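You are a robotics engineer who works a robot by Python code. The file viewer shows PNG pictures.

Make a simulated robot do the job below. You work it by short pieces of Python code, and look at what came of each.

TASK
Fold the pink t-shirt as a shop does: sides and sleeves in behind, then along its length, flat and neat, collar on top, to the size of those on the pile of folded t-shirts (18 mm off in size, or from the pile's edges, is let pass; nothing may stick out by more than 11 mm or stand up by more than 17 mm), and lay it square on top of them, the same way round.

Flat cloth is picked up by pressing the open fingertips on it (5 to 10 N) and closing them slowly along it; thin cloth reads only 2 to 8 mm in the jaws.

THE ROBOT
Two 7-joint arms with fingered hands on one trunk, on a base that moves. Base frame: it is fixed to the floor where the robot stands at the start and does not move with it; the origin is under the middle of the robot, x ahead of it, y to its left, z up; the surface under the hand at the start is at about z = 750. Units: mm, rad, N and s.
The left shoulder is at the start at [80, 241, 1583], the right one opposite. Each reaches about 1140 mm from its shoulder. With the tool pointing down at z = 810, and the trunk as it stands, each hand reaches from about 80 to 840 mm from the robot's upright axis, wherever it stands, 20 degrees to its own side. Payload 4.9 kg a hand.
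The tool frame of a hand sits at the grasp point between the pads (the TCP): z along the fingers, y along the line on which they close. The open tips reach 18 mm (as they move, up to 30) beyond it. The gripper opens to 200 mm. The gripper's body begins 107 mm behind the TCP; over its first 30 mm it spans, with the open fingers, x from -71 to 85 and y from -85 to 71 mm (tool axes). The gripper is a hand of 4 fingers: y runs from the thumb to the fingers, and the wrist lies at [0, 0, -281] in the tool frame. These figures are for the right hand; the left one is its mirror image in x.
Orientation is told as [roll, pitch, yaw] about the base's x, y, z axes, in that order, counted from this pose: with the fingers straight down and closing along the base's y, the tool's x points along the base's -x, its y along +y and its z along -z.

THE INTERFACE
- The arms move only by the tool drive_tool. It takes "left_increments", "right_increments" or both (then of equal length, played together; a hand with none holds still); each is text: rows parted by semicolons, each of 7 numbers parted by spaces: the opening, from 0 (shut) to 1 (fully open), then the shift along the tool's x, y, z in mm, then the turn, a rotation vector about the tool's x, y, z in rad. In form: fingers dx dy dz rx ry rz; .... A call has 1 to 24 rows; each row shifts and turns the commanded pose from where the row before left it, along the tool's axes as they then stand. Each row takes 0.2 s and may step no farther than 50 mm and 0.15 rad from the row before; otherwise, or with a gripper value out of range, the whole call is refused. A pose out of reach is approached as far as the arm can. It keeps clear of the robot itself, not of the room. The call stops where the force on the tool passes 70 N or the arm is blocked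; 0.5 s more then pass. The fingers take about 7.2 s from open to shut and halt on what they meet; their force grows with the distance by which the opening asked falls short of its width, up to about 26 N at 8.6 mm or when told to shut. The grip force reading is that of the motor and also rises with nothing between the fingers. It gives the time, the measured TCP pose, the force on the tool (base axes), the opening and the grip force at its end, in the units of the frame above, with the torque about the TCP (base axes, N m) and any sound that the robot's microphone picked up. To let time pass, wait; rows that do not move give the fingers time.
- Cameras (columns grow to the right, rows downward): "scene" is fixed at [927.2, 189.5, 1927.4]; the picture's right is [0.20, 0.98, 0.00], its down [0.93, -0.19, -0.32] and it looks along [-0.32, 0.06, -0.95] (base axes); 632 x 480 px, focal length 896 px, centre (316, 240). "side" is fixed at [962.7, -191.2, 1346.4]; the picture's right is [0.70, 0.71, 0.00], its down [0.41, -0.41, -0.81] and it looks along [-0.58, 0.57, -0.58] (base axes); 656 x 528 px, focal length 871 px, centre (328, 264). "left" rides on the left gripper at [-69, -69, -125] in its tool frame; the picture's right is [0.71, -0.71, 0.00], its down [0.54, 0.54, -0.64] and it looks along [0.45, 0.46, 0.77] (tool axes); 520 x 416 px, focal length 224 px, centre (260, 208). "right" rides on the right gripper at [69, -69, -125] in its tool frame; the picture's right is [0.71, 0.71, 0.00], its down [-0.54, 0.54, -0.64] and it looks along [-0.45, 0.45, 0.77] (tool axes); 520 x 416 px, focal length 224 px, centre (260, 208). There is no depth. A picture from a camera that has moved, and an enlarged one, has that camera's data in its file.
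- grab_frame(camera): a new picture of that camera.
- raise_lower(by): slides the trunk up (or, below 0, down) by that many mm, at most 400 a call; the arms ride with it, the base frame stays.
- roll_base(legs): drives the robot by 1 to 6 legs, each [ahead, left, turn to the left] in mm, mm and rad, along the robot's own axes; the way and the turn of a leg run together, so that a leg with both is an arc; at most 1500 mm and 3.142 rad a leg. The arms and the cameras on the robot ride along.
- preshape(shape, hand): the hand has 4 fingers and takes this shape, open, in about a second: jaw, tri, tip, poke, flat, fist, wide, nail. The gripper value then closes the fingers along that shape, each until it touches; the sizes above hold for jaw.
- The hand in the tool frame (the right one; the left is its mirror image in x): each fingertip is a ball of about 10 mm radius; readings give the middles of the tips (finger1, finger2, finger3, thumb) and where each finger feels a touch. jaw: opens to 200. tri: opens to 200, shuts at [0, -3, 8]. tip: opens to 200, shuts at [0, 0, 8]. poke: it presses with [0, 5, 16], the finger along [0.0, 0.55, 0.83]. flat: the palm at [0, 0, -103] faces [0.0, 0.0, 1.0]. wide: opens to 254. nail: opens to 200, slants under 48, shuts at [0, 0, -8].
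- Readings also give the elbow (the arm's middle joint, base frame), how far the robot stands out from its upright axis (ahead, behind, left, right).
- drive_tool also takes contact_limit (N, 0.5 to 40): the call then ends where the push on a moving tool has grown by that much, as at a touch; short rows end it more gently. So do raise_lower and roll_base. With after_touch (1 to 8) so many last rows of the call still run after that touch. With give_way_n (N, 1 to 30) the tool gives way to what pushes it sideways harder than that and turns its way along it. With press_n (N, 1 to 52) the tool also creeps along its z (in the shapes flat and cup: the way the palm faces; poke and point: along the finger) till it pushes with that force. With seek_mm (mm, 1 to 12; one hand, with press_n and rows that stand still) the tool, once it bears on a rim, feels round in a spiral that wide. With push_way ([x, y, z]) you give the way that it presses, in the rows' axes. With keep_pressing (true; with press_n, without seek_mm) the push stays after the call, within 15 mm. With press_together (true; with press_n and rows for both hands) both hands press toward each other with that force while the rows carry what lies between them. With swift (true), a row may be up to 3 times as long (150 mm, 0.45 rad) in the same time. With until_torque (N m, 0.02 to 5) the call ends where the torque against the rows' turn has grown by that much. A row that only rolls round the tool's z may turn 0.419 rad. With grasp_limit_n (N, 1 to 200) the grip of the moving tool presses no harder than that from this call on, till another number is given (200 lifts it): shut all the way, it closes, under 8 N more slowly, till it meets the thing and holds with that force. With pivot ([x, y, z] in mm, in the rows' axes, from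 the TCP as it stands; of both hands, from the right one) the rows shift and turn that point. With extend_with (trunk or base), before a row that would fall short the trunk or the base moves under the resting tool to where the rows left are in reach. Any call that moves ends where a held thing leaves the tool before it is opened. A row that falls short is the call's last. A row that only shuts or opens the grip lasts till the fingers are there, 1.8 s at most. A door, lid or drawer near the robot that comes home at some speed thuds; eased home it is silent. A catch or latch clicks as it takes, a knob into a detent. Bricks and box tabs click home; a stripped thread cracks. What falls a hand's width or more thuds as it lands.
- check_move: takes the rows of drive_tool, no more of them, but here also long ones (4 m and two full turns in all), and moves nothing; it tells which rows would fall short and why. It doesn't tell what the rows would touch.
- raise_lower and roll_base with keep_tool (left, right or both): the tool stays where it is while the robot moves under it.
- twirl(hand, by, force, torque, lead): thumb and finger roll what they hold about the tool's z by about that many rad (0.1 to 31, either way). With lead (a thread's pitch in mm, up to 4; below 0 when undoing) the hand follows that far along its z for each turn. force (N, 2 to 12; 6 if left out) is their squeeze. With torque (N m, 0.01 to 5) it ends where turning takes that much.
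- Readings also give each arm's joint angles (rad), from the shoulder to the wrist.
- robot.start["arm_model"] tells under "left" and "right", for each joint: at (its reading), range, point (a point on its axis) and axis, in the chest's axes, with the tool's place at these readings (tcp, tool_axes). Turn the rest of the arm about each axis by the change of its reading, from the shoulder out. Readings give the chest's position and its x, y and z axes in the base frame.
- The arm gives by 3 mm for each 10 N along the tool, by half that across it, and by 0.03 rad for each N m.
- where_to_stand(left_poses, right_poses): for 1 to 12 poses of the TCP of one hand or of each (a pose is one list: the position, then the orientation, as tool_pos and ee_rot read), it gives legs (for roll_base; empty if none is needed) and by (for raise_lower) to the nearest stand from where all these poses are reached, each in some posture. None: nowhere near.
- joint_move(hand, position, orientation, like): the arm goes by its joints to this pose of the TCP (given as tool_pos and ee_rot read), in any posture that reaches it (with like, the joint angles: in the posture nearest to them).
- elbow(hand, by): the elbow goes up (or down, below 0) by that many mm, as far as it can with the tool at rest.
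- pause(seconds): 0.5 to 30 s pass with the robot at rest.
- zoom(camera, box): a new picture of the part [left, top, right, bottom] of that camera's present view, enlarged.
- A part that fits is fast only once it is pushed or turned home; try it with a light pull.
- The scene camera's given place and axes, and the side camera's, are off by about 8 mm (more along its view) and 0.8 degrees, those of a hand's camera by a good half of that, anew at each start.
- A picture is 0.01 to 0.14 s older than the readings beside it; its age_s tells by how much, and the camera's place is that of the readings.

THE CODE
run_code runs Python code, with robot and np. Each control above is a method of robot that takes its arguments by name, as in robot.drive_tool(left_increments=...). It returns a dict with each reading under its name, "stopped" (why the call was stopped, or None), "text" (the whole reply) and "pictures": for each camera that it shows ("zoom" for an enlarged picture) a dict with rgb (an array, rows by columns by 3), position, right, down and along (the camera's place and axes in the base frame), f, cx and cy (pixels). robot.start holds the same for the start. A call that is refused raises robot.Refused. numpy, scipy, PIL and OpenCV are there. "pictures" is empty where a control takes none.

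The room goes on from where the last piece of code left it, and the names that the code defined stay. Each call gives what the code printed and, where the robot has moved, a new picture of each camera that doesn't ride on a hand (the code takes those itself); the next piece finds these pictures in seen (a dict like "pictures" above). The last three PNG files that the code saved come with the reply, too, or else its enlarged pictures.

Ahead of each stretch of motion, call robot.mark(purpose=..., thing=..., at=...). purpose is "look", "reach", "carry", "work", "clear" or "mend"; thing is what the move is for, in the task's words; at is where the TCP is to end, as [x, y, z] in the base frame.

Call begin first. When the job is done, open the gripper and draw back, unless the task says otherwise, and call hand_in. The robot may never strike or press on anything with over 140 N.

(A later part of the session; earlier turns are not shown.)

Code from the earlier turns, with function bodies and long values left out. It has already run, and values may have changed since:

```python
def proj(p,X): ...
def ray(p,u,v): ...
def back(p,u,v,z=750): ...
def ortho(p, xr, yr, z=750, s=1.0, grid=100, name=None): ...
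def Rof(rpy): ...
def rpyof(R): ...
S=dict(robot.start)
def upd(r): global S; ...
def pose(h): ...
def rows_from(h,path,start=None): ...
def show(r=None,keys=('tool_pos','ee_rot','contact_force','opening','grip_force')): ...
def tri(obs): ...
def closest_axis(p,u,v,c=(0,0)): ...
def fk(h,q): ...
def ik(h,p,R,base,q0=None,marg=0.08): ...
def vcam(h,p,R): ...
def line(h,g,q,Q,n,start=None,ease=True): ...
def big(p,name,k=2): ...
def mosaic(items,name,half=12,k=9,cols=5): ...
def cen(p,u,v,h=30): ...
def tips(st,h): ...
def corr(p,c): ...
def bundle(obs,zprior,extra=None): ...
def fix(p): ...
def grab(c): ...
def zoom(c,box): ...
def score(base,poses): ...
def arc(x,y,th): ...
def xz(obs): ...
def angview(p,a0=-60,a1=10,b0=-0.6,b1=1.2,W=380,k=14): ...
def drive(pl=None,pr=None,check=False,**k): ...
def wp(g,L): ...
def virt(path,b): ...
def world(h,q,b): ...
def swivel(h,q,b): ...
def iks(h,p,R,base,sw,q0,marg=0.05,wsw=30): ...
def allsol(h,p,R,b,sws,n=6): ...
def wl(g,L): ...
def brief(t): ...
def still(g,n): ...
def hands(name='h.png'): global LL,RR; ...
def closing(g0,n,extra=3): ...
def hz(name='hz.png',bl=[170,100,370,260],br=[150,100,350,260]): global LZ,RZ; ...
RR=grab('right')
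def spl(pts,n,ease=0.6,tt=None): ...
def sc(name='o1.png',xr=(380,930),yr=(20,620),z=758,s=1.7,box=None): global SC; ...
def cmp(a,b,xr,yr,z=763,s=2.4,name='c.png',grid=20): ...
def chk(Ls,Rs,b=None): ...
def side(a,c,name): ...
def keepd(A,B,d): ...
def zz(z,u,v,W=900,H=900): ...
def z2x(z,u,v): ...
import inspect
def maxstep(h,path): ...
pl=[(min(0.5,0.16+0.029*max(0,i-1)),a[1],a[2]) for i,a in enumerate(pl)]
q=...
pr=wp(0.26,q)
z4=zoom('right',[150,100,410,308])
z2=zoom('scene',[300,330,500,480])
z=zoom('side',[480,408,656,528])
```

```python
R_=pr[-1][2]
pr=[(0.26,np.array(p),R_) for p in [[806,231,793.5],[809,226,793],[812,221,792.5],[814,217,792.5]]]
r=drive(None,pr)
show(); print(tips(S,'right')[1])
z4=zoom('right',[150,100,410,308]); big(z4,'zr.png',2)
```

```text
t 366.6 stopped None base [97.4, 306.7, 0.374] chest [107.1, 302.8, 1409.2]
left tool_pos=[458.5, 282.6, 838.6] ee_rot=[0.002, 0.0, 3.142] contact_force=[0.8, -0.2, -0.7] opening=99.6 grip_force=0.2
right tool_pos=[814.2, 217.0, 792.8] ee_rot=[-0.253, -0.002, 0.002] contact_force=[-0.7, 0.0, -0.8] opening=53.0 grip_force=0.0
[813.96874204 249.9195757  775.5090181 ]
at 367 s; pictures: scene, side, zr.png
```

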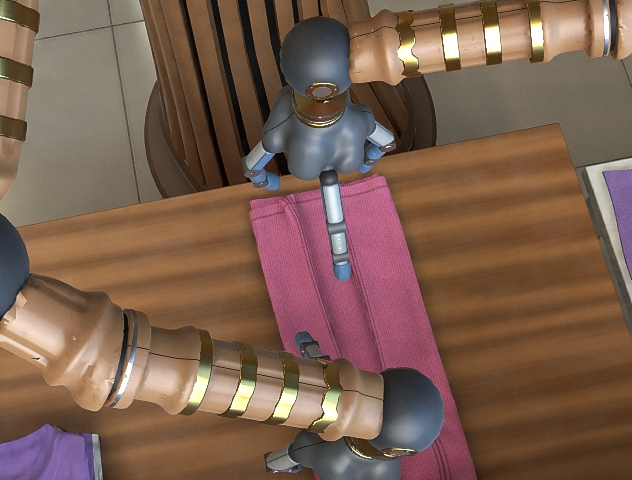

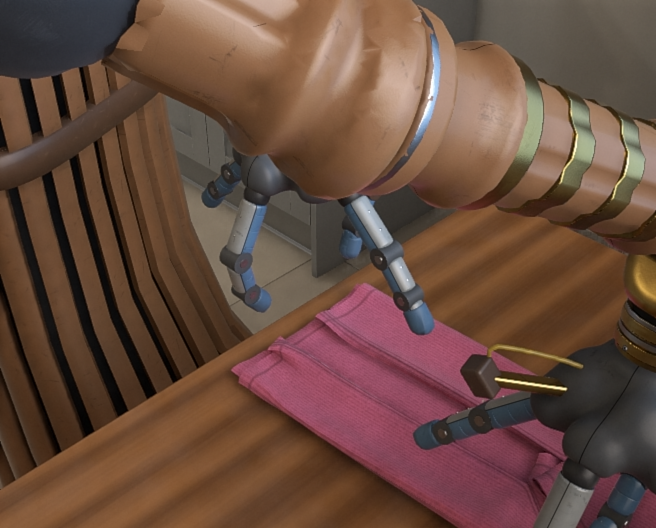

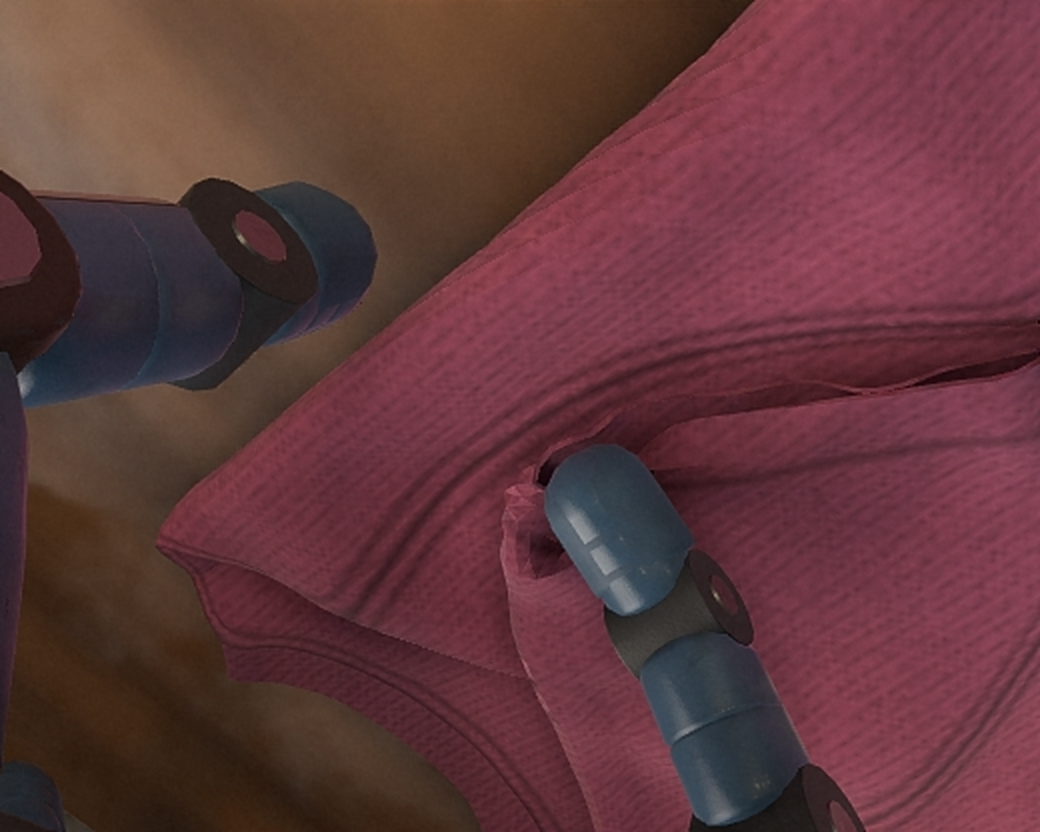

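```python
robot.mark(purpose='clear',thing='pink t-shirt (sleeve)',at=[770,170,880])
q=spl([[814.2,217,792.8,-0.25,0,0],[816,207,794,-0.25,0,0],[812,195,820,-0.2,0,0],[770,170,880,0,0,0]],9,0.5,[0,0.25,0.55,1])
pr=wp(0.26,q)
q=spl([[458.5,282.6,838.6],[465,282.6,830],[492,283,795]],9,0.5,[0,0.5,1])
pl=wl(0.55,q)
print(maxstep('left',pl),maxstep('right',pr))
r=drive(pl,pr)
show(); hands('h.png')
z2=zoom('scene',[280,330,480,480]); big(z2,'zc.png',2)
ortho(fix(RR),(680,980),(150,450),766,3.5,25,'or.png')
```

```text
[1.1684e+01 2.0000e-03] [21.069  0.054]
t 368.9 stopped None base [97.4, 306.7, 0.374] chest [106.5, 301.7, 1409.2]
left tool_pos=[491.7, 283.5, 795.3] ee_rot=[0.002, 0.0, 3.142] contact_force=[-2.3, -0.3, 0.2] opening=109.1 grip_force=0.0
right tool_pos=[770.3, 170.5, 880.8] ee_rot=[0.0, 0.002, -0.002] contact_force=[-0.8, -0.2, -1.9] opening=53.0 grip_force=0.1
at 369 s; pictures: scene, side, h.png, zc.png, or.png
```

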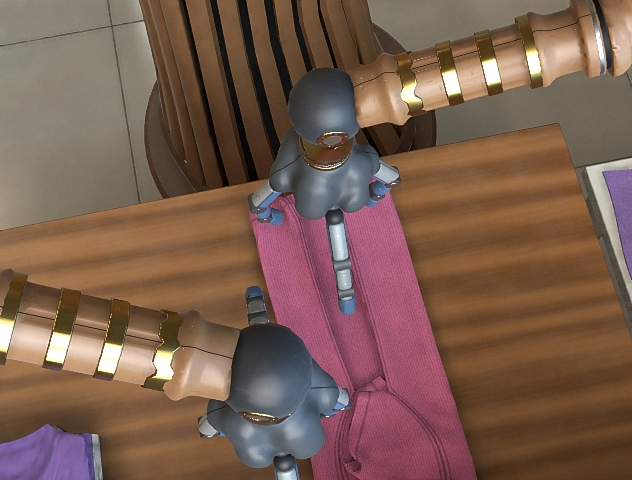

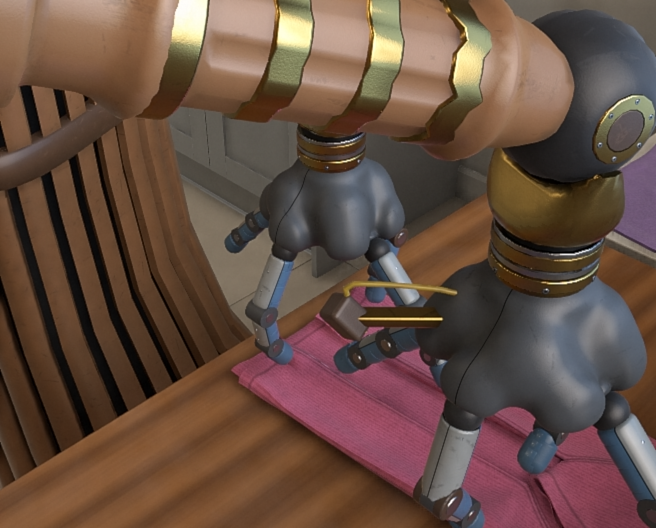

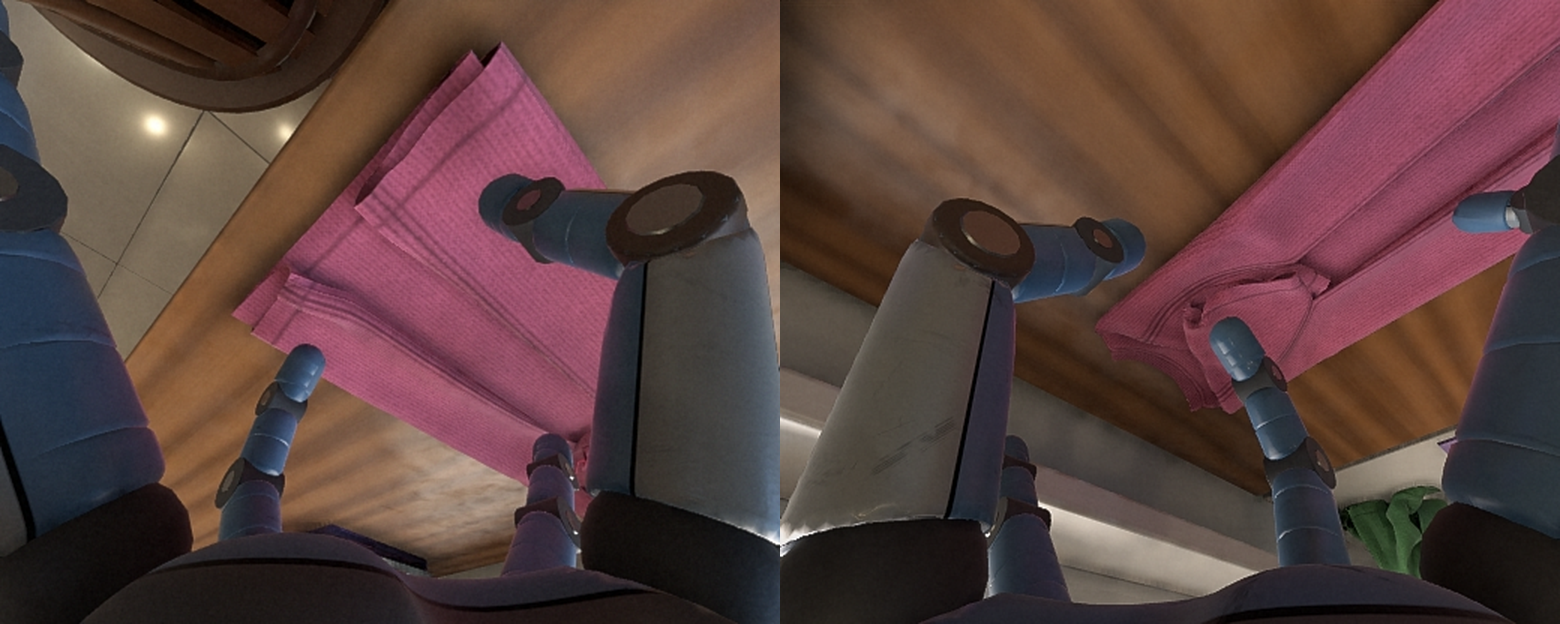

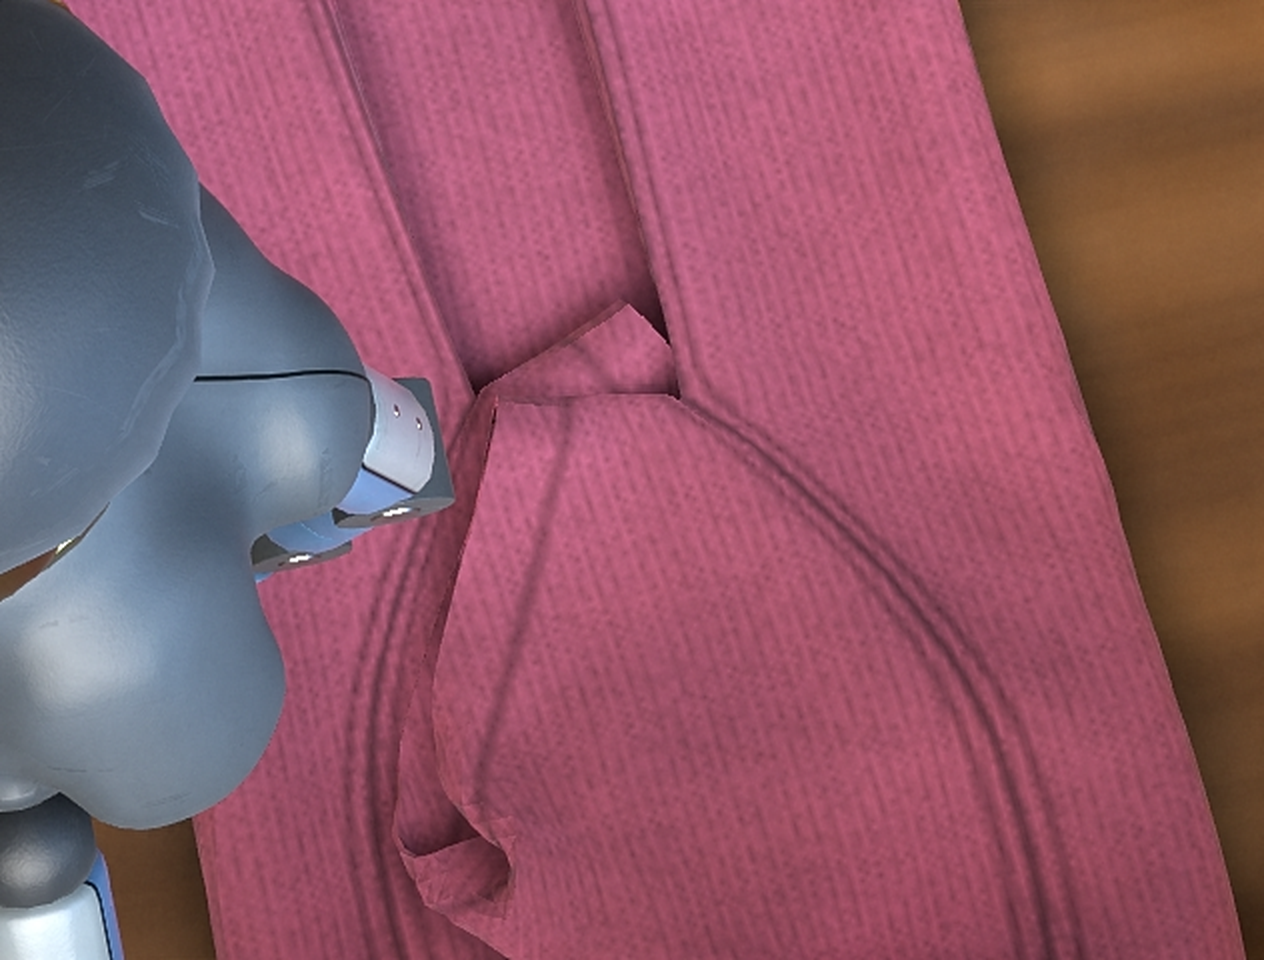

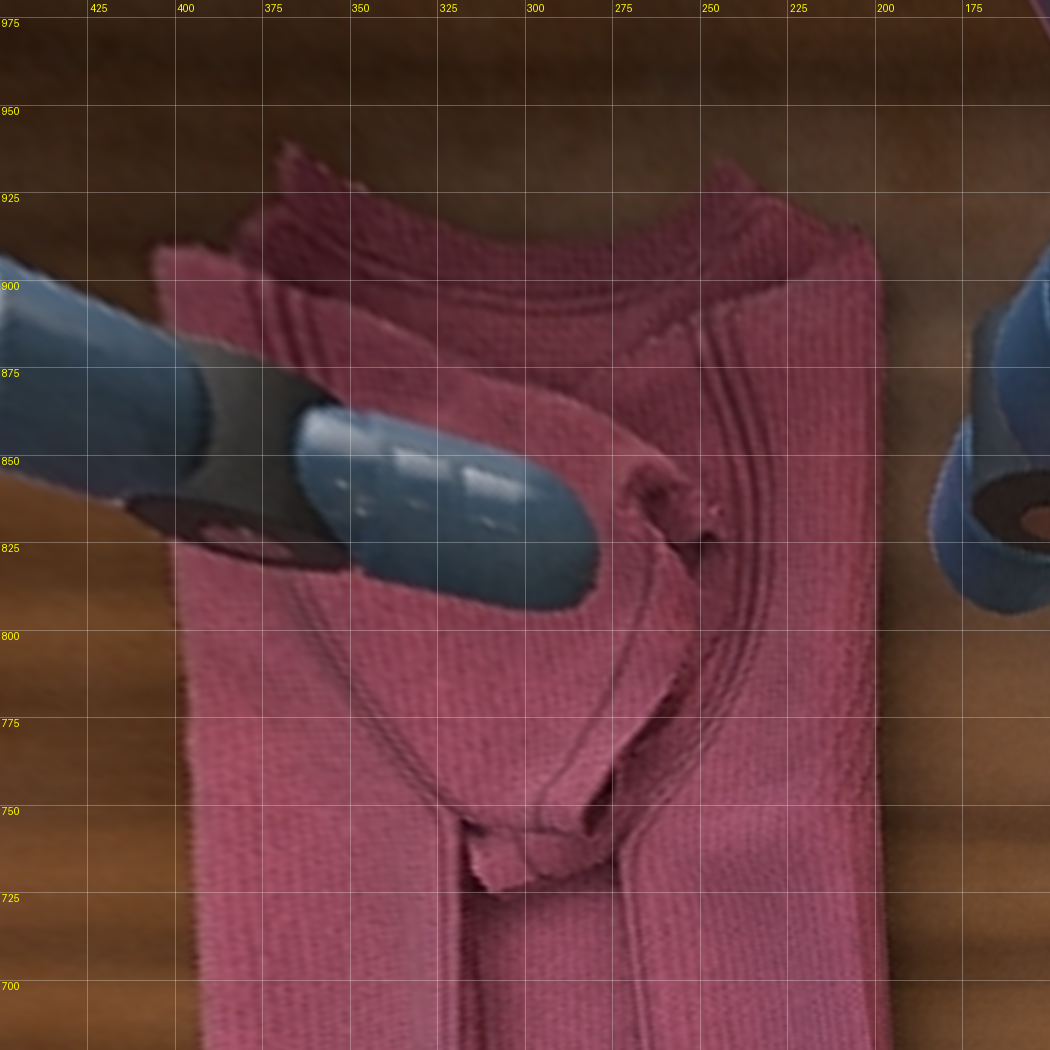

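```python
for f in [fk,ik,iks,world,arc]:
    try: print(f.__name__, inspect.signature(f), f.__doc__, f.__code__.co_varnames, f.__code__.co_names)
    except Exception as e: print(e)
print([k for k in S.keys()])
am=robot.start['arm_model']
for j in am['right']['joints'] if 'joints' in am['right'] else am['right']: print(j if not isinstance(j,str) else (j,am['right'][j]))
print({k:robot.start[k] for k in robot.start if 'chest' in k})
print(S['text'])
```

```text
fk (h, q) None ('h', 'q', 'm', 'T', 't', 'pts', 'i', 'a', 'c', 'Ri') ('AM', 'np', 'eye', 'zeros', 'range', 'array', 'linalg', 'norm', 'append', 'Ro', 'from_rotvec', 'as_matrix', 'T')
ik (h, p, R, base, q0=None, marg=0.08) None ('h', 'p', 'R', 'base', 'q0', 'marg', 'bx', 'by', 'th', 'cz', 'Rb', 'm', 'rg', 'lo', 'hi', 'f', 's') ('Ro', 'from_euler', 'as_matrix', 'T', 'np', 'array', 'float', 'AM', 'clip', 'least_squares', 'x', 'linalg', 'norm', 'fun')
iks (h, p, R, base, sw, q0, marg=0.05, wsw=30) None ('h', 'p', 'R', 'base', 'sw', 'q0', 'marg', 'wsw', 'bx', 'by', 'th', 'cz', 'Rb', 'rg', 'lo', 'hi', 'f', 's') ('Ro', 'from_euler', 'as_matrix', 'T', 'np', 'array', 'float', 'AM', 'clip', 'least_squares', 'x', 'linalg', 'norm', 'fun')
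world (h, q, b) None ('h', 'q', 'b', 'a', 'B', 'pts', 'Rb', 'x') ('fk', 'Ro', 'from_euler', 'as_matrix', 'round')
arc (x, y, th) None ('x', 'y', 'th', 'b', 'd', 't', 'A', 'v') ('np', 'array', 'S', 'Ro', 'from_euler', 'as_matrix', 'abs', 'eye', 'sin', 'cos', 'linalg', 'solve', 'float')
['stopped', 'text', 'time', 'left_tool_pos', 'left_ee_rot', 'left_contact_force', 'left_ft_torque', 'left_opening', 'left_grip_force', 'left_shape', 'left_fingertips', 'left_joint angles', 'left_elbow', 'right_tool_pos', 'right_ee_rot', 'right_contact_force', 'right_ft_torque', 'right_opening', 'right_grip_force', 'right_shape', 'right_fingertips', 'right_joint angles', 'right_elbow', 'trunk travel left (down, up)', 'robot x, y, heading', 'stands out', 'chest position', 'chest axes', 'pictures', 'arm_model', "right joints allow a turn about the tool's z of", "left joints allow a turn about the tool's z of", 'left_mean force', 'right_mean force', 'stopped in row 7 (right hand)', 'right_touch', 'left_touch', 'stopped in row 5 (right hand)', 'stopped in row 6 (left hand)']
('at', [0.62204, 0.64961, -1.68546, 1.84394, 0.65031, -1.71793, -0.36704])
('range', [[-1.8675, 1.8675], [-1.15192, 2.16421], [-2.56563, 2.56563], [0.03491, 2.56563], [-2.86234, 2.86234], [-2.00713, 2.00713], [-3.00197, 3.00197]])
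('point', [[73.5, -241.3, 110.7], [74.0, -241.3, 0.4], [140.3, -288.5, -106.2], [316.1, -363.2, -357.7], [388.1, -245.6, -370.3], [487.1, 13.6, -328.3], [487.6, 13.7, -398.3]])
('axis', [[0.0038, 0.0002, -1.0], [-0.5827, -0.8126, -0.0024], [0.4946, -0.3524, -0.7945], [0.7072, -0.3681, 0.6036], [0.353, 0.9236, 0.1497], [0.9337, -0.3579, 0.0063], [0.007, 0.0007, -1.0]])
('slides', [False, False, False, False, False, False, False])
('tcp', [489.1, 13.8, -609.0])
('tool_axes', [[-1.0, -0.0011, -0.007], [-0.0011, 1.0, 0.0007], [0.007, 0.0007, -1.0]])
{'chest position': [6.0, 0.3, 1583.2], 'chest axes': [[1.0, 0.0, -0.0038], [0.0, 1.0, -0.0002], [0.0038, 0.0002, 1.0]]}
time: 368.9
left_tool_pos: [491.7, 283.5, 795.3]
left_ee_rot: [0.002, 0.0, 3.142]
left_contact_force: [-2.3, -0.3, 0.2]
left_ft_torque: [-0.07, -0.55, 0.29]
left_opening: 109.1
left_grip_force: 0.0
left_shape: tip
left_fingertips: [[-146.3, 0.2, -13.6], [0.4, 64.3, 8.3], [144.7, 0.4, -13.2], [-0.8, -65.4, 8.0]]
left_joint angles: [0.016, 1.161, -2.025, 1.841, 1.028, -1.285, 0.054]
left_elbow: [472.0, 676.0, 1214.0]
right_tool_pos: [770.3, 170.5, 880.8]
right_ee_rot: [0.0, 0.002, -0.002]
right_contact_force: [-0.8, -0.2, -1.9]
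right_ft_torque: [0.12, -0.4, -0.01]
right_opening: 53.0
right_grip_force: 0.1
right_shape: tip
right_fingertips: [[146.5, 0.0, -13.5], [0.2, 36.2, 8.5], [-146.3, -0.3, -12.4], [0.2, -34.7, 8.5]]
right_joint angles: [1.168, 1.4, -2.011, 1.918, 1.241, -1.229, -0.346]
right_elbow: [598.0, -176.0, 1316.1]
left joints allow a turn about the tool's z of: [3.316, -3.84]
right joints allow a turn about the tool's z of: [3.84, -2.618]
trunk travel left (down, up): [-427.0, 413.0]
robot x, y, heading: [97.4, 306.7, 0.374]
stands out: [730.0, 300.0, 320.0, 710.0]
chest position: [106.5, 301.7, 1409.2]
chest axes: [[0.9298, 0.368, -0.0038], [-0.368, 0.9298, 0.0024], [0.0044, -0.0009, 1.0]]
at 369 s; pictures: none, as the robot has not moved
```

```python
from scipy.spatial.transform import Rotation as Ro
s2=np.sqrt(0.5)
HR=np.array([[0,-s2,-s2],[0,s2,-s2],[1,0,0]]).T
HL=np.array([[0,-s2,s2],[0,-s2,-s2],[1,0,0]]).T
print(np.linalg.det(HR),np.linalg.det(HL))
def RH(h,th,psi,al=0.0,phi=0.0):
    sg=1 if h=='right' else -1
    H=HR if h=='right' else HL
    return (Ro.from_euler('z',al)*Ro.from_euler('y',th)*Ro.from_euler('z',sg*psi)*Ro.from_euler('x',sg*phi)).as_matrix()@H
import itertools
yc=279
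seq=[(385,760,10),(392,980,70),(480,990,90),(600,900,110),(700,797,130)]
for bx,cz in [(0,1300),(0,1200),(-60,1250),(40,1300)]:
  for phi in (0,-np.pi/2):
    print('base',bx,cz,'phi',phi)
    q=np.array(S['right_joint angles'])
    for (x,z,th) in seq:
        out=ik('right',np.array([x,yc-68,z]),RH('right',np.radians(th),np.radians(20),0,phi),(bx,yc,0,cz),q)
        q=out[0]
        print('  ',x,z,th,np.round(q,2),round(float(out[1]),2), world('right',q,(bx,yc,0,cz)))
```

```text
1.0 1.0
base 0 1300 phi 0
   385 760 10 [ 0.46  0.84 -2.49  2.13 -0.67 -1.93 -0.48] 141.34 [array([  83.,   38., 1300.]), array([374., -76., 978.]), array([175., 275., 880.])]
   392 980 70 [ 0.89  0.98 -1.53  2.49  1.09 -1.72 -0.99] 89.47 [array([  83.,   38., 1300.]), array([ 350., -225., 1052.]), array([ 417.,  144., 1230.])]
   480 990 90 [ 0.89  0.99 -1.4   2.36  1.33 -1.74 -1.  ] 0.0 [array([  83.,   38., 1300.]), array([ 354., -231., 1063.]), array([ 480.,  115., 1254.])]
   600 900 110 [ 0.69  0.99 -1.35  1.7   1.5  -1.75 -1.32] 0.0 [array([  83.,   38., 1300.]), array([ 402., -171., 1063.]), array([ 690.,  115., 1148.])]
   700 797 130 [ 0.2   1.09 -1.25  0.6   1.64 -1.84 -1.82] 0.03 [array([  83.,   38., 1300.]), array([ 487.,   -3., 1108.]), array([869., 115., 999.])]
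base 0 1300 phi -1.5707963267948966
   385 760 10 [ 0.46  0.84 -2.49  2.13 -0.67 -1.93 -2.05] 141.38 [array([  83.,   38., 1300.]), array([374., -76., 978.]), array([175., 274., 880.])]
   392 980 70 [ 0.89  0.97 -1.53  2.49  1.09 -1.72 -2.56] 89.45 [array([  83.,   38., 1300.]), array([ 349., -225., 1052.]), array([ 417.,  143., 1230.])]
   480 990 90 [ 0.89  0.99 -1.4   2.36  1.33 -1.74 -2.57] 0.0 [array([  83.,   38., 1300.]), array([ 353., -231., 1063.]), array([ 480.,  115., 1254.])]
   600 900 110 [ 0.69  0.99 -1.34  1.7   1.5  -1.75 -2.89] 0.0 [array([  83.,   38., 1300.]), array([ 402., -171., 1063.]), array([ 690.,  115., 1148.])]
   700 797 130 [ 0.43  1.   -1.28  1.13  1.57 -1.78 -2.92] 78.57 [array([  83.,   38., 1300.]), array([ 449.,  -85., 1071.]), array([ 804.,  128., 1043.])]
base 0 1200 phi 0
   385 760 10 [ 0.58  0.97 -2.49  2.45 -0.67 -1.93 -0.64] 114.61 [array([  83.,   38., 1200.]), array([ 392., -133.,  923.]), array([178., 221., 893.])]
   392 980 70 [ 0.67  1.09 -1.14  2.49  1.41 -1.93 -0.81] 90.8 [array([  83.,   38., 1200.]), array([ 426., -183., 1012.]), array([ 416.,  152., 1257.])]
   480 990 90 [ 0.73  1.04 -1.09  2.35  1.52 -1.92 -0.88] 0.0 [array([  83.,   38., 1200.]), array([ 404., -199.,  993.]), array([ 480.,  115., 1254.])]
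   600 900 110 [ 0.61  1.02 -1.14  1.75  1.56 -1.92 -1.2 ] 0.0 [array([  83.,   38., 1200.]), array([ 424., -156.,  981.]), array([ 690.,  115., 1148.])]
   700 797 130 [ 0.31  1.15 -1.23  0.87  1.71 -1.93 -1.62] 0.01 [array([  83.,   38., 1200.]), array([ 490.,  -49., 1032.]), array([869., 115., 999.])]
base 0 1200 phi -1.5707963267948966
   385 760 10 [ 0.58  0.97 -2.49  2.45 -0.67 -1.93 -2.21] 114.63 [array([  83.,   38., 1200.]), array([ 392., -133.,  923.]), array([179., 221., 893.])]
   392 980 70 [ 0.67  1.09 -1.14  2.49  1.41 -1.93 -2.38] 90.79 [array([  83.,   38., 1200.]), array([ 426., -183., 1012.]), array([ 416.,  152., 1257.])]
   480 990 90 [ 0.73  1.04 -1.09  2.35  1.52 -1.92 -2.45] 0.0 [array([  83.,   38., 1200.]), array([ 404., -199.,  993.]), array([ 480.,  115., 1254.])]
   600 900 110 [ 0.61  1.02 -1.14  1.75  1.56 -1.92 -2.77] 0.0 [array([  83.,   38., 1200.]), array([ 424., -156.,  981.]), array([ 690.,  115., 1148.])]
   700 797 130 [ 0.4   1.06 -1.15  1.13  1.63 -1.93 -2.92] 47.95 [array([  83.,   38., 1200.]), array([466., -81., 999.]), array([ 829.,  119., 1022.])]
base -60 1250 phi 0
   385 760 10 [ 0.69  0.96 -2.49  2.27 -0.69 -1.71 -0.58] 106.2 [array([  23.,   38., 1250.]), array([ 308., -165.,  969.]), array([173., 218., 881.])]
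   392 980 70 [ 0.86  1.09 -1.39  2.49  1.19 -1.71 -0.96] 50.64 [array([  23.,   38., 1250.]), array([ 316., -238., 1050.]), array([ 368.,  129., 1237.])]
   480 990 90 [ 0.8   1.11 -1.27  2.2   1.45 -1.73 -1.04] 0.0 [array([  23.,   38., 1250.]), array([ 336., -225., 1065.]), array([ 480.,  115., 1254.])]
   600 900 110 [ 0.58  1.1  -1.26  1.53  1.57 -1.77 -1.37] 0.01 [array([  23.,   38., 1250.]), array([ 384., -151., 1062.]), array([ 690.,  115., 1148.])]
   700 797 130 [ 0.08  1.24 -1.31  0.35  1.75 -1.86 -1.93] 18.8 [array([  23.,   38., 1250.]), array([ 451.,   44., 1115.]), array([ 847.,  111., 1009.])]
base -60 1250 phi -1.5707963267948966
   385 760 10 [ 0.69  0.96 -2.49  2.27 -0.69 -1.71 -2.15] 106.22 [array([  23.,   38., 1250.]), array([ 308., -165.,  969.]), array([174., 217., 881.])]
   392 980 70 [ 0.86  1.09 -1.39  2.49  1.19 -1.71 -2.53] 50.62 [array([  23.,   38., 1250.]), array([ 316., -238., 1050.]), array([ 368.,  129., 1237.])]
   480 990 90 [ 0.8   1.11 -1.27  2.2   1.45 -1.73 -2.61] 0.0 [array([  23.,   38., 1250.]), array([ 336., -225., 1064.]), array([ 480.,  115., 1254.])]
   600 900 110 [ 0.58  1.1  -1.26  1.54  1.57 -1.77 -2.92] 4.64 [array([  23.,   38., 1250.]), array([ 383., -152., 1061.]), array([ 687.,  117., 1150.])]
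   700 797 130 [ 0.35  1.08 -1.18  1.02  1.57 -1.83 -2.92] 95.17 [array([  23.,   38., 1250.]), array([ 413.,  -65., 1054.]), array([ 783.,  123., 1047.])]
base 40 1300 phi 0
   385 760 10 [ 0.45  0.79 -2.49  2.13 -0.69 -1.93 -0.52] 157.66 [array([ 123.,   38., 1300.]), array([399., -68., 962.]), array([194., 284., 885.])]
   392 980 70 [ 0.83  0.95 -1.52  2.49  1.12 -1.79 -0.94] 117.51 [array([ 123.,   38., 1300.]), array([ 399., -203., 1041.]), array([ 450.,  162., 1231.])]
   480 990 90 [ 0.92  0.94 -1.41  2.46  1.3  -1.8  -0.94] 0.0 [array([ 123.,   38., 1300.]), array([ 378., -226., 1041.]), array([ 480.,  115., 1254.])]
   600 900 110 [ 0.75  0.93 -1.36  1.82  1.46 -1.78 -1.25] 0.0 [array([ 123.,   38., 1300.]), array([ 418., -179., 1040.]), array([ 690.,  115., 1148.])]
   700 797 130 [ 0.35  1.01 -1.27  0.91  1.62 -1.84 -1.66] 0.01 [array([ 123.,   38., 1300.]), array([ 499.,  -56., 1074.]), array([869., 115., 999.])]
base 40 1300 phi -1.5707963267948966
   385 760 10 [ 0.45  0.79 -2.49  2.14 -0.69 -1.93 -2.09] 157.69 [array([ 123.,   38., 1300.]), array([399., -68., 962.]), array([194., 284., 885.])]
   392 980 70 [ 0.83  0.95 -1.52  2.49  1.12 -1.79 -2.51] 117.5 [array([ 123.,   38., 1300.]), array([ 399., -204., 1041.]), array([ 450.,  162., 1231.])]
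   480 990 90 [ 0.92  0.94 -1.41  2.46  1.31 -1.8  -2.51] 0.0 [array([ 123.,   38., 1300.]), array([ 378., -226., 1041.]), array([ 480.,  115., 1254.])]
   600 900 110 [ 0.75  0.93 -1.36  1.82  1.46 -1.78 -2.82] 0.0 [array([ 123.,   38., 1300.]), array([ 418., -179., 1040.]), array([ 690.,  115., 1148.])]
   700 797 130 [ 0.47  0.96 -1.3   1.21  1.57 -1.8  -2.92] 59.33 [array([ 123.,   38., 1300.]), array([ 474.,  -96., 1055.]), array([ 824.,  126., 1033.])]
at 369 s; pictures: none, as the robot has not moved
```

```python
rng=np.random.default_rng(0)
rg=np.array(am['right']['range'])
def sols(h,p,R,b,n=25):
    rgh=np.array(am[h]['range']); out=[]
    for i in range(n):
        q0=rng.uniform(rgh[:,0]+.1,rgh[:,1]-.1)
        q,e=ik(h,p,R,b,q0)[:2]
        if e<1: out.append(q)
    return out
for bx,cz,th in [(0,1400,15),(-100,1400,15),(-100,1250,15),(-200,1300,15),(0,1400,35)]:
    b=(bx,yc,0,cz)
    ss=sols('right',np.array([385,yc-68,760]),RH('right',np.radians(th),np.radians(20)),b,14)
    print(bx,cz,th,len(ss))
    for q in sorted(ss,key=lambda q:q[0]): print('   ',np.round(q,2),world('right',q,b)[1:])
```

```text
0 1400 15 7
    [-1.09 -0.73  0.01  1.87  1.45  0.7   2.83] [array([ -38., -200., 1039.]), array([130., 115., 828.])]
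    [-0.13 -0.78 -0.16  1.87  2.78 -0.24  1.09] [array([-201.,    6., 1054.]), array([130., 115., 828.])]
    [ 0.03 -0.8  -0.18  1.87 -0.84  0.31 -1.65] [array([-209.,   55., 1060.]), array([130., 115., 828.])]
    [ 0.11 -0.81 -0.18  1.87 -0.99  0.36 -1.53] [array([-210.,   78., 1063.]), array([130., 115., 828.])]
    [ 0.56 -0.88 -0.2   1.87 -1.45  0.7  -1.28] [array([-182.,  214., 1083.]), array([130., 115., 828.])]
    [ 0.72 -0.9  -0.2   1.87 -1.55  0.84 -1.27] [array([-157.,  258., 1091.]), array([130., 115., 828.])]
    [ 1.17 -0.97 -0.16  1.87  1.35 -1.23  1.82] [array([ -46.,  359., 1114.]), array([130., 115., 828.])]
-100 1400 15 8
    [-1.63 -0.71  0.34  1.81 -1.36 -0.87 -0.34] [array([  13., -224., 1037.]), array([130., 115., 828.])]
    [-1.07 -0.62  0.2   1.81  1.55  0.49  2.75] [array([-116., -164., 1012.]), array([130., 115., 828.])]
    [-0.6  -0.58  0.04  1.81  1.18  0.21  2.92] [array([-189.,  -83., 1004.]), array([130., 115., 828.])]
    [-0.28 -0.59 -0.08  1.81 -0.09  0.09 -2.22] [array([-221.,  -18., 1004.]), array([130., 115., 828.])]
    [-0.21 -0.59 -0.1   1.81 -0.49  0.1  -1.85] [array([-226.,   -4., 1005.]), array([130., 115., 828.])]
    [ 0.89 -0.77 -0.36  1.81 -1.75  0.82 -1.12] [array([-184.,  267., 1052.]), array([130., 115., 828.])]
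    [ 0.94 -0.79 -0.37  1.81  1.37 -0.86  2.01] [array([-174.,  281., 1057.]), array([130., 115., 828.])]
    [ 1.27 -0.88 -0.37  1.81  1.22 -1.13  1.92] [array([ -98.,  347., 1085.]), array([130., 115., 828.])]
-100 1250 15 5
    [-0.82 -0.69  0.14  2.23  2.24  0.42  1.91] [array([-183., -152.,  879.]), array([130., 115., 828.])]
    [-0.14 -0.69 -0.15  2.23 -2.78  0.25  0.41] [array([-268.,   10.,  879.]), array([130., 115., 828.])]
    [-0.1  -0.7  -0.16  2.23  0.44 -0.26 -2.83] [array([-270.,   19.,  880.]), array([130., 115., 828.])]
    [ 0.98 -0.96 -0.43  2.23  1.07 -0.96  2.32] [array([-195.,  334.,  964.]), array([130., 115., 828.])]
    [ 1.25 -1.07 -0.43  2.23  1.03 -1.2   2.17] [array([-116.,  399., 1003.]), array([130., 115., 828.])]
-200 1300 15 10
    [-0.78 -0.47  0.27  1.99  2.61  0.27  1.56] [array([-227.,  -88.,  884.]), array([130., 115., 828.])]
    [-0.65 -0.46  0.2   1.99  2.78  0.24  1.34] [array([-239.,  -67.,  881.]), array([130., 115., 828.])]
    [-0.62 -0.46  0.18  1.99 -0.3  -0.24 -1.87] [array([-242.,  -61.,  880.]), array([130., 115., 828.])]
    [-0.16 -0.45 -0.09  1.99  0.46 -0.25 -2.78] [array([-270.,   17.,  879.]), array([130., 115., 828.])]
    [-0.04 -0.45 -0.16  1.99 -2.54  0.28  0.18] [array([-274.,   39.,  880.]), array([130., 115., 828.])]
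    [ 0.47 -0.53 -0.43  1.99  0.94 -0.47  2.8 ] [array([-279.,  141.,  894.]), array([130., 115., 828.])]
    [ 0.56 -0.55 -0.47  1.99  0.96 -0.52  2.74] [array([-276.,  160.,  899.]), array([130., 115., 828.])]
    [ 0.88 -0.65 -0.58  1.99  1.01 -0.71  2.52] [array([-253.,  241.,  924.]), array([130., 115., 828.])]
    [ 1.05 -0.73 -0.62  1.99  1.01 -0.82  2.41] [array([-230.,  286.,  943.]), array([130., 115., 828.])]
    [ 1.08 -0.74 -0.62  1.99 -2.14  0.85 -0.75] [array([-224.,  294.,  948.]), array([130., 115., 828.])]
0 1400 35 9
    [-1.64 -0.83  0.21  2.09 -0.91 -0.96 -0.58] [array([ 114., -264., 1070.]), array([169., 115., 911.])]
    [-1.42 -0.8   0.17  2.09 -0.91 -0.83 -0.71] [array([  49., -253., 1060.]), array([169., 115., 911.])]
    [-0.69 -0.76 -0.02  2.09  2.53  0.42  1.74] [array([-131., -138., 1047.]), array([169., 115., 911.])]
    [-0.44 -0.77 -0.08  2.09 -0.3  -0.34 -1.84] [array([-171.,  -80., 1049.]), array([169., 115., 911.])]
    [ 0.13 -0.83 -0.21  2.09 -2.51  0.43  0.08] [array([-214.,   86., 1067.]), array([169., 115., 911.])]
    [ 0.15 -0.83 -0.21  2.09 -2.5   0.44  0.06] [array([-214.,   90., 1068.]), array([169., 115., 911.])]
    [ 0.56 -0.91 -0.27  2.09 -2.27  0.68 -0.42] [array([-189.,  221., 1093.]), array([169., 115., 911.])]
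    [ 0.61 -0.92 -0.27  2.09  0.89 -0.72  2.67] [array([-181.,  238., 1097.]), array([169., 115., 911.])]
    [ 0.97 -1.   -0.27  2.09  0.9  -0.98  2.4 ] [array([-107.,  338., 1126.]), array([169., 115., 911.])]
at 369 s; pictures: none, as the robot has not moved
```

```python
def seqp(h,seq,psi=20,half=68,yc=yc,al=0.0,g=0.3):
    sg=1 if h=='right' else -1
    return [(g,np.array([x,yc-sg*half,z],float),RH(h,np.radians(th),np.radians(psi),al)) for (x,z,th) in seq]
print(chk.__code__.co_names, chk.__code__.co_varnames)
for bx,cz,th0 in [(0,1410,25),(-100,1410,25),(-100,1410,10),(-100,1300,10),(-200,1410,10),(-200,1300,10)]:
    seq=[(500,880,80),(380,800,45),(340,770,th0),(385,760,th0),(388,860,45),(392,980,70),(480,990,90),(600,900,110),(700,797,125)]
    print('--',bx,cz,th0)
    o=chk(seqp('left',seq),seqp('right',seq),(bx,yc,0,cz))
    if o: print(o)
```

```text
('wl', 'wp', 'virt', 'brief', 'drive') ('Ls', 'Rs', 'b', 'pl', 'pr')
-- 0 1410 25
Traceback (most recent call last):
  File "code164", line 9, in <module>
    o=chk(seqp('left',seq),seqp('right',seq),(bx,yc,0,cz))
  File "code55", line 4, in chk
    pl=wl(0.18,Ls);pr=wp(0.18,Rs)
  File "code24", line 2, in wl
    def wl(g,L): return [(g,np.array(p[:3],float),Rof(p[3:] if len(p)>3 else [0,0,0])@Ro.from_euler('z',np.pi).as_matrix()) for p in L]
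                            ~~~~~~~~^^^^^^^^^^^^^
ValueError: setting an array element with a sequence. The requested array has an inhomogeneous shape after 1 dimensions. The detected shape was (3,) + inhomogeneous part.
at 369 s; pictures: none, as the robot has not moved
```

```python
def vchk(pl,pr,b):
    t=drive(virt(pl,b) if pl else None,virt(pr,b) if pr else None,check=True)
    return t if isinstance(t,str) else t['text']
for bx,cz,th0 in [(0,1410,25),(-100,1410,25),(-100,1410,10),(-100,1300,10),(-200,1410,10),(-200,1300,10)]:
    seq=[(500,880,80),(380,800,45),(340,770,th0),(385,760,th0),(388,860,45),(392,980,70),(480,990,90),(600,900,110),(700,797,125)]
    print('--',bx,cz,th0)
    print(vchk(seqp('left',seq),seqp('right',seq),(bx,yc,0,cz))[:900])
```

```text
-- 0 1410 25
left hand would fall short: row 6, 7, 8, 9 (row 6: joint 4 at its end (1 is at the shoulder); short by 64.0 mm and 0.227 rad; the last pose is in reach with the trunk moved by -50.0 mm; with extend_with the robot looks for a place from which the rows are in reach)
right hand would fall short: row 2, 3, 4, 5, 6, 7, 9 (row 2: joint 3 at its end (1 is at the shoulder); short by 45.0 mm and 0.192 rad; the last pose is in reach with the trunk moved by -50.0 mm; with extend_with the robot looks for a place from which the rows are in reach)
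left fingertips at the last pose, as now bent (base frame): [[596.0, 684.0, 837.0], [711.0, 571.0, 829.0], [862.0, 581.0, 777.0], [733.0, 672.0, 751.0]]
right fingertips at the last pose, as now bent (base frame): [[720.0, 369.0, 836.0], [745.0, 516.0, 811.0], [844.0, 626.0, 775.0], [791.0, 484.0, 768.0]]
-- -100 1410 25
left hand would fall short: row 7, 9 (row 7: joint 6 at its end (1 is at the shoulder); short by 73.0 mm and 0.279 rad; no clear posture reaches the last pose from here; it does with the base 100.0 mm ahead and 0.0 to the left and the trunk moved by -300.0; with extend_with the robot looks for a place from which the rows are in reach)
right hand would fall short: row 3, 4, 5, 9 (row 3: joint 3 at its end (1 is at the shoulder); short by 49.0 mm and 0.332 rad; no clear posture reaches the last pose from here; it does with the base 100.0 mm ahead and 0.0 to the left and the trunk moved by -300.0; with extend_with the robot looks for a place from which the rows are in reach)
left fingertips at the last pose, as now bent (base frame): [[689.0, 721.0, 837.0], [804.0, 608.0, 829.0], [955.0, 617.0, 778.0], [826.0, 709.0, 752.0]]
right fingertips at the last pose, as now bent (base frame): [[813
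-- -100 1410 10
left hand would fall short: row 7, 9 (row 7: joint 6 at its end (1 is at the shoulder); short by 73.0 mm and 0.279 rad; no clear posture reaches the last pose from here; it does with the base 100.0 mm ahead and 0.0 to the left and the trunk moved by -300.0; with extend_with the robot looks for a place from which the rows are in reach)
right hand would fall short: row 3, 4, 5, 9 (row 3: joint 3 at its end (1 is at the shoulder); short by 49.0 mm and 0.611 rad; no clear posture reaches the last pose from here; it does with the base 100.0 mm ahead and 0.0 to the left and the trunk moved by -300.0; with extend_with the robot looks for a place from which the rows are in reach)
left fingertips at the last pose, as now bent (base frame): [[690.0, 721.0, 837.0], [804.0, 608.0, 830.0], [955.0, 617.0, 778.0], [826.0, 709.0, 752.0]]
right fingertips at the last pose, as now bent (base frame): [[813
-- -100 1300 10
left hand would fall short: row 3, 4, 5, 6, 9 (row 3: joint 3 at its end (1 is at the shoulder); short by 40.0 mm and 0.489 rad; no clear posture reaches the last pose from here; it does with the base 100.0 mm ahead and 0.0 to the left and the trunk moved by -150.0; it does with the tool turned by [0.279, -0.419, 0.14] rad about the base axes; with extend_with the robot looks for a place from which the rows are in reach)
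right hand would fall short: row 3, 4, 5, 6, 9 (row 3: joint 3 at its end (1 is at the shoulder); short by 39.0 mm and 0.471 rad; no clear posture reaches the last pose from here; it does with the base 100.0 mm ahead and 0.0 to the left and the trunk moved by -150.0; it does with the tool turned by [0.349, -0.244, -0.314] rad about the base axes; with extend_with the robot looks for a place from which the rows are in reach)
left fingertips at the last pose, as now bent (
-- -200 1410 10
left hand would fall short: row 9 (row 9: the arm is stretched; short by 135.0 mm and 0.244 rad; no clear posture reaches the last pose from here; it does with the base 200.0 mm ahead and 0.0 to the left and the trunk moved by -300.0; with extend_with the robot looks for a place from which the rows are in reach)
right hand would fall short: row 3, 9 (row 3: joint 3 at its end (1 is at the shoulder); short by 20.0 mm and 0.244 rad; no clear posture reaches the last pose from here; it does with the base 200.0 mm ahead and 0.0 to the left and the trunk moved by -300.0; with extend_with the robot looks for a place from which the rows are in reach)
left fingertips at the last pose, as now bent (base frame): [[783.0, 757.0, 837.0], [897.0, 644.0, 830.0], [1048.0, 654.0, 778.0], [919.0, 745.0, 752.0]]
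right fingertips at the last pose, as now bent (base frame): [[906.0, 442.0, 835.0], [931.0, 5
-- -200 1300 10
left hand would fall short: row 9 (row 9: the arm is stretched; short by 113.0 mm and 0.209 rad; no clear posture reaches the last pose from here; it does with the base 200.0 mm ahead and 0.0 to the left and the trunk moved by -150.0; with extend_with the robot looks for a place from which the rows are in reach)
right hand would fall short: row 3, 9 (row 3: joint 3 at its end (1 is at the shoulder); short by 12.0 mm and 0.122 rad; no clear posture reaches the last pose from here; it does with the base 200.0 mm ahead and 0.0 to the left and the trunk moved by -150.0; with extend_with the robot looks for a place from which the rows are in reach)
left fingertips at the last pose, as now bent (base frame): [[782.0, 757.0, 947.0], [897.0, 644.0, 940.0], [1048.0, 653.0, 888.0], [919.0, 745.0, 862.0]]
right fingertips at the last pose, as now bent (base frame): [[906.0, 442.0, 945.0], [932.0, 5
at 369 s; pictures: scene, side
```

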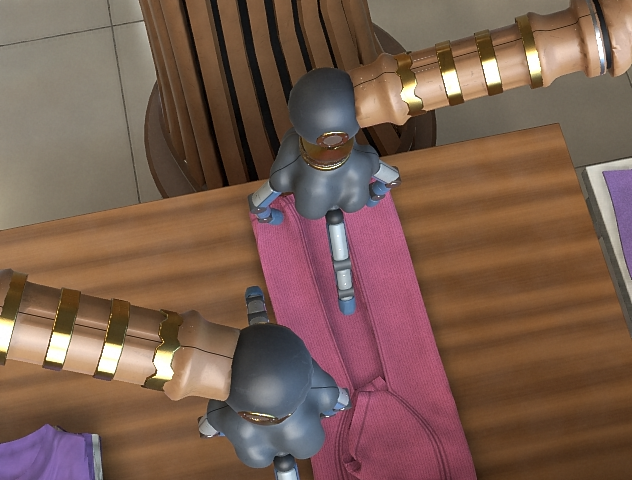

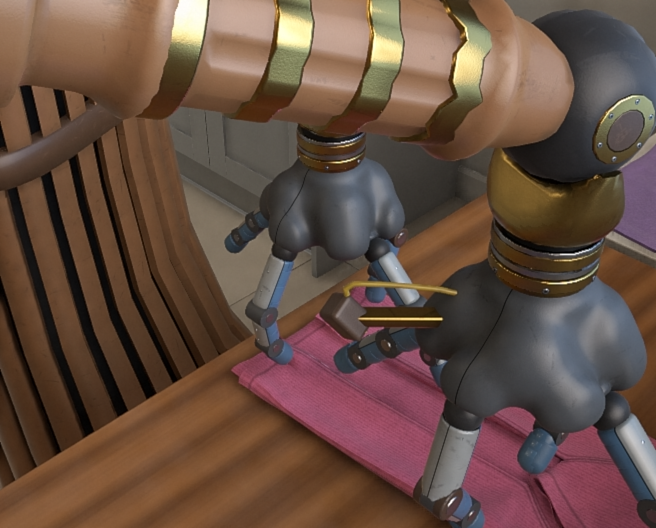

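```python
import re
def short(t):
    L=[l for l in t.split('\n') if 'fingertips' not in l]
    return ' | '.join(re.sub(r'; (the last pose|no clear).*','',l).replace(' (1 is at the shoulder)','').replace(' hand would fall short','') for l in L)
for psi in (20,32):
  for bx,cz,th0 in [(-120,1410,20),(-120,1330,20),(-170,1410,15),(-170,1330,15),(-220,1330,10)]:
    ride=120
    seq=[(500,880,80),(390,810,45),(355,770,th0),(385,760,th0),(385,860,40),(375,985,60),(420,950,85),(600-ride,900,100),(700-ride,797,120)]
    print('--',psi,bx,cz,th0, short(vchk(seqp('left',seq,psi),seqp('right',seq,psi),(bx,yc,0,cz))))
```

```text
-- 20 -120 1410 20 right: row 3, 4, 5 (row 3: joint 3 at its end; short by 41.0 mm and 0.332 rad; another posture of the arm reaches the last pose; with extend_with the robot looks for a place from which the rows are in reach)
-- 20 -120 1330 20 left: row 6, 7 (row 6: joint 4 at its end; short by 56.0 mm and 0.157 rad; another posture of the arm reaches the last pose; with extend_with the robot looks for a place from which the rows are in reach) | right: row 3, 4, 5, 6 (row 3: joint 3 at its end; short by 31.0 mm and 0.244 rad; another posture of the arm reaches the last pose; with extend_with the robot looks for a place from which the rows are in reach)
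-- 20 -170 1410 15 left: row 9 (row 9: the arm is stretched; short by 17.0 mm and 0.035 rad | right: row 3, 4, 9 (row 3: joint 3 at its end; short by 25.0 mm and 0.244 rad
-- 20 -170 1330 15 right: row 3, 4 (row 3: joint 3 at its end; short by 17.0 mm and 0.157 rad; another posture of the arm reaches the last pose; with extend_with the robot looks for a place from which the rows are in reach)
-- 20 -220 1330 10 left: row 9 (row 9: the arm is stretched; short by 27.0 mm and 0.07 rad | right: row 9 (row 9: the arm is stretched; short by 28.0 mm and 0.07 rad
-- 32 -120 1410 20 right: row 3, 4, 5 (row 3: joint 3 at its end; short by 40.0 mm and 0.332 rad; another posture of the arm reaches the last pose; with extend_with the robot looks for a place from which the rows are in reach)
-- 32 -120 1330 20 left: row 7 (row 7: joint 6 at its end; short by 36.0 mm and 0.279 rad; another posture of the arm reaches the last pose; with extend_with the robot looks for a place from which the rows are in reach) | right: row 3, 4, 5 (row 3: joint 3 at its end; short by 31.0 mm and 0.244 rad; another posture of the arm reaches the last pose; with extend_with the robot looks for a place from which the rows are in reach)
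-- 32 -170 1410 15 left: row 9 (row 9: the arm is stretched; short by 15.0 mm and 0.035 rad | right: row 3, 4, 9 (row 3: joint 3 at its end; short by 24.0 mm and 0.244 rad
-- 32 -170 1330 15 right: row 3 (row 3: joint 3 at its end; short by 15.0 mm and 0.122 rad; another posture of the arm reaches the last pose; with extend_with the robot looks for a place from which the rows are in reach)
-- 32 -220 1330 10 left: row 9 (row 9: the arm is stretched; short by 23.0 mm and 0.052 rad | right: row 9 (row 9: the arm is stretched; short by 24.0 mm and 0.052 rad
at 369 s; pictures: scene, side
```

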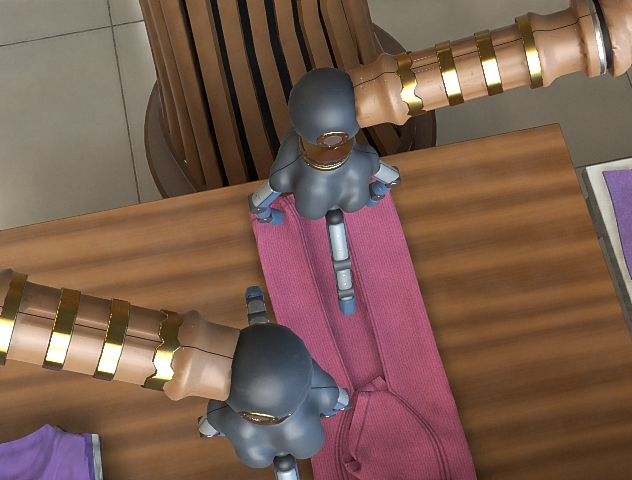

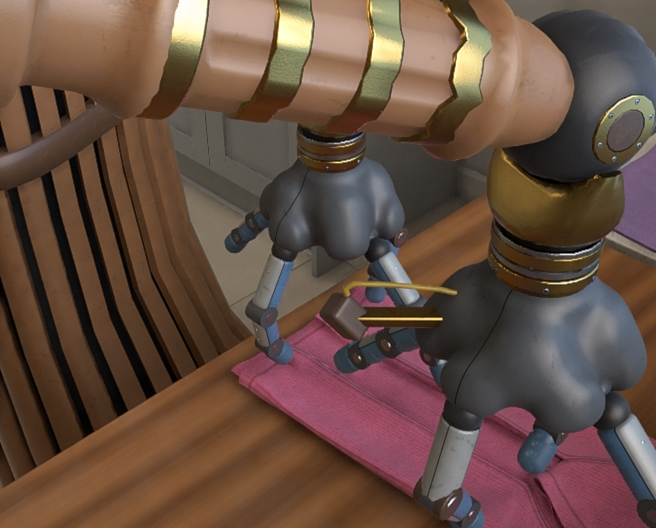

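```python
from PIL import Image, ImageDraw
ims=[]
for c in ('scene','side'):
    p=fix(robot.start['pictures'][c]) if False else robot.start['pictures'][c]
    im=Image.fromarray(p['rgb']).resize((p['rgb'].shape[1]*3//2,p['rgb'].shape[0]*3//2)); d=ImageDraw.Draw(im)
    for a in np.linspace(0,2*np.pi,60):
        uv,dep=proj(p,np.array([-200+300*np.cos(a),279+300*np.sin(a),0]))
        d.ellipse([uv[0]*1.5-2,uv[1]*1.5-2,uv[0]*1.5+2,uv[1]*1.5+2],fill=(255,255,0))
    ims.append(im)
W=Image.new('RGB',(ims[0].width+ims[1].width,max(i.height for i in ims))); W.paste(ims[0],(0,0)); W.paste(ims[1],(ims[0].width,0)); W.save('st.png')
p=robot.start['pictures']['side']
print(back(p,312,275,0), back(p,180,180,0), back(p,100,130,0))
```

```text
[-357.80441772 1061.54609737    0.        ] [-992.63222519 1113.96610645    0.        ] [-1449.79933817  1124.5523495      0.        ]
at 369 s; pictures: st.png
```

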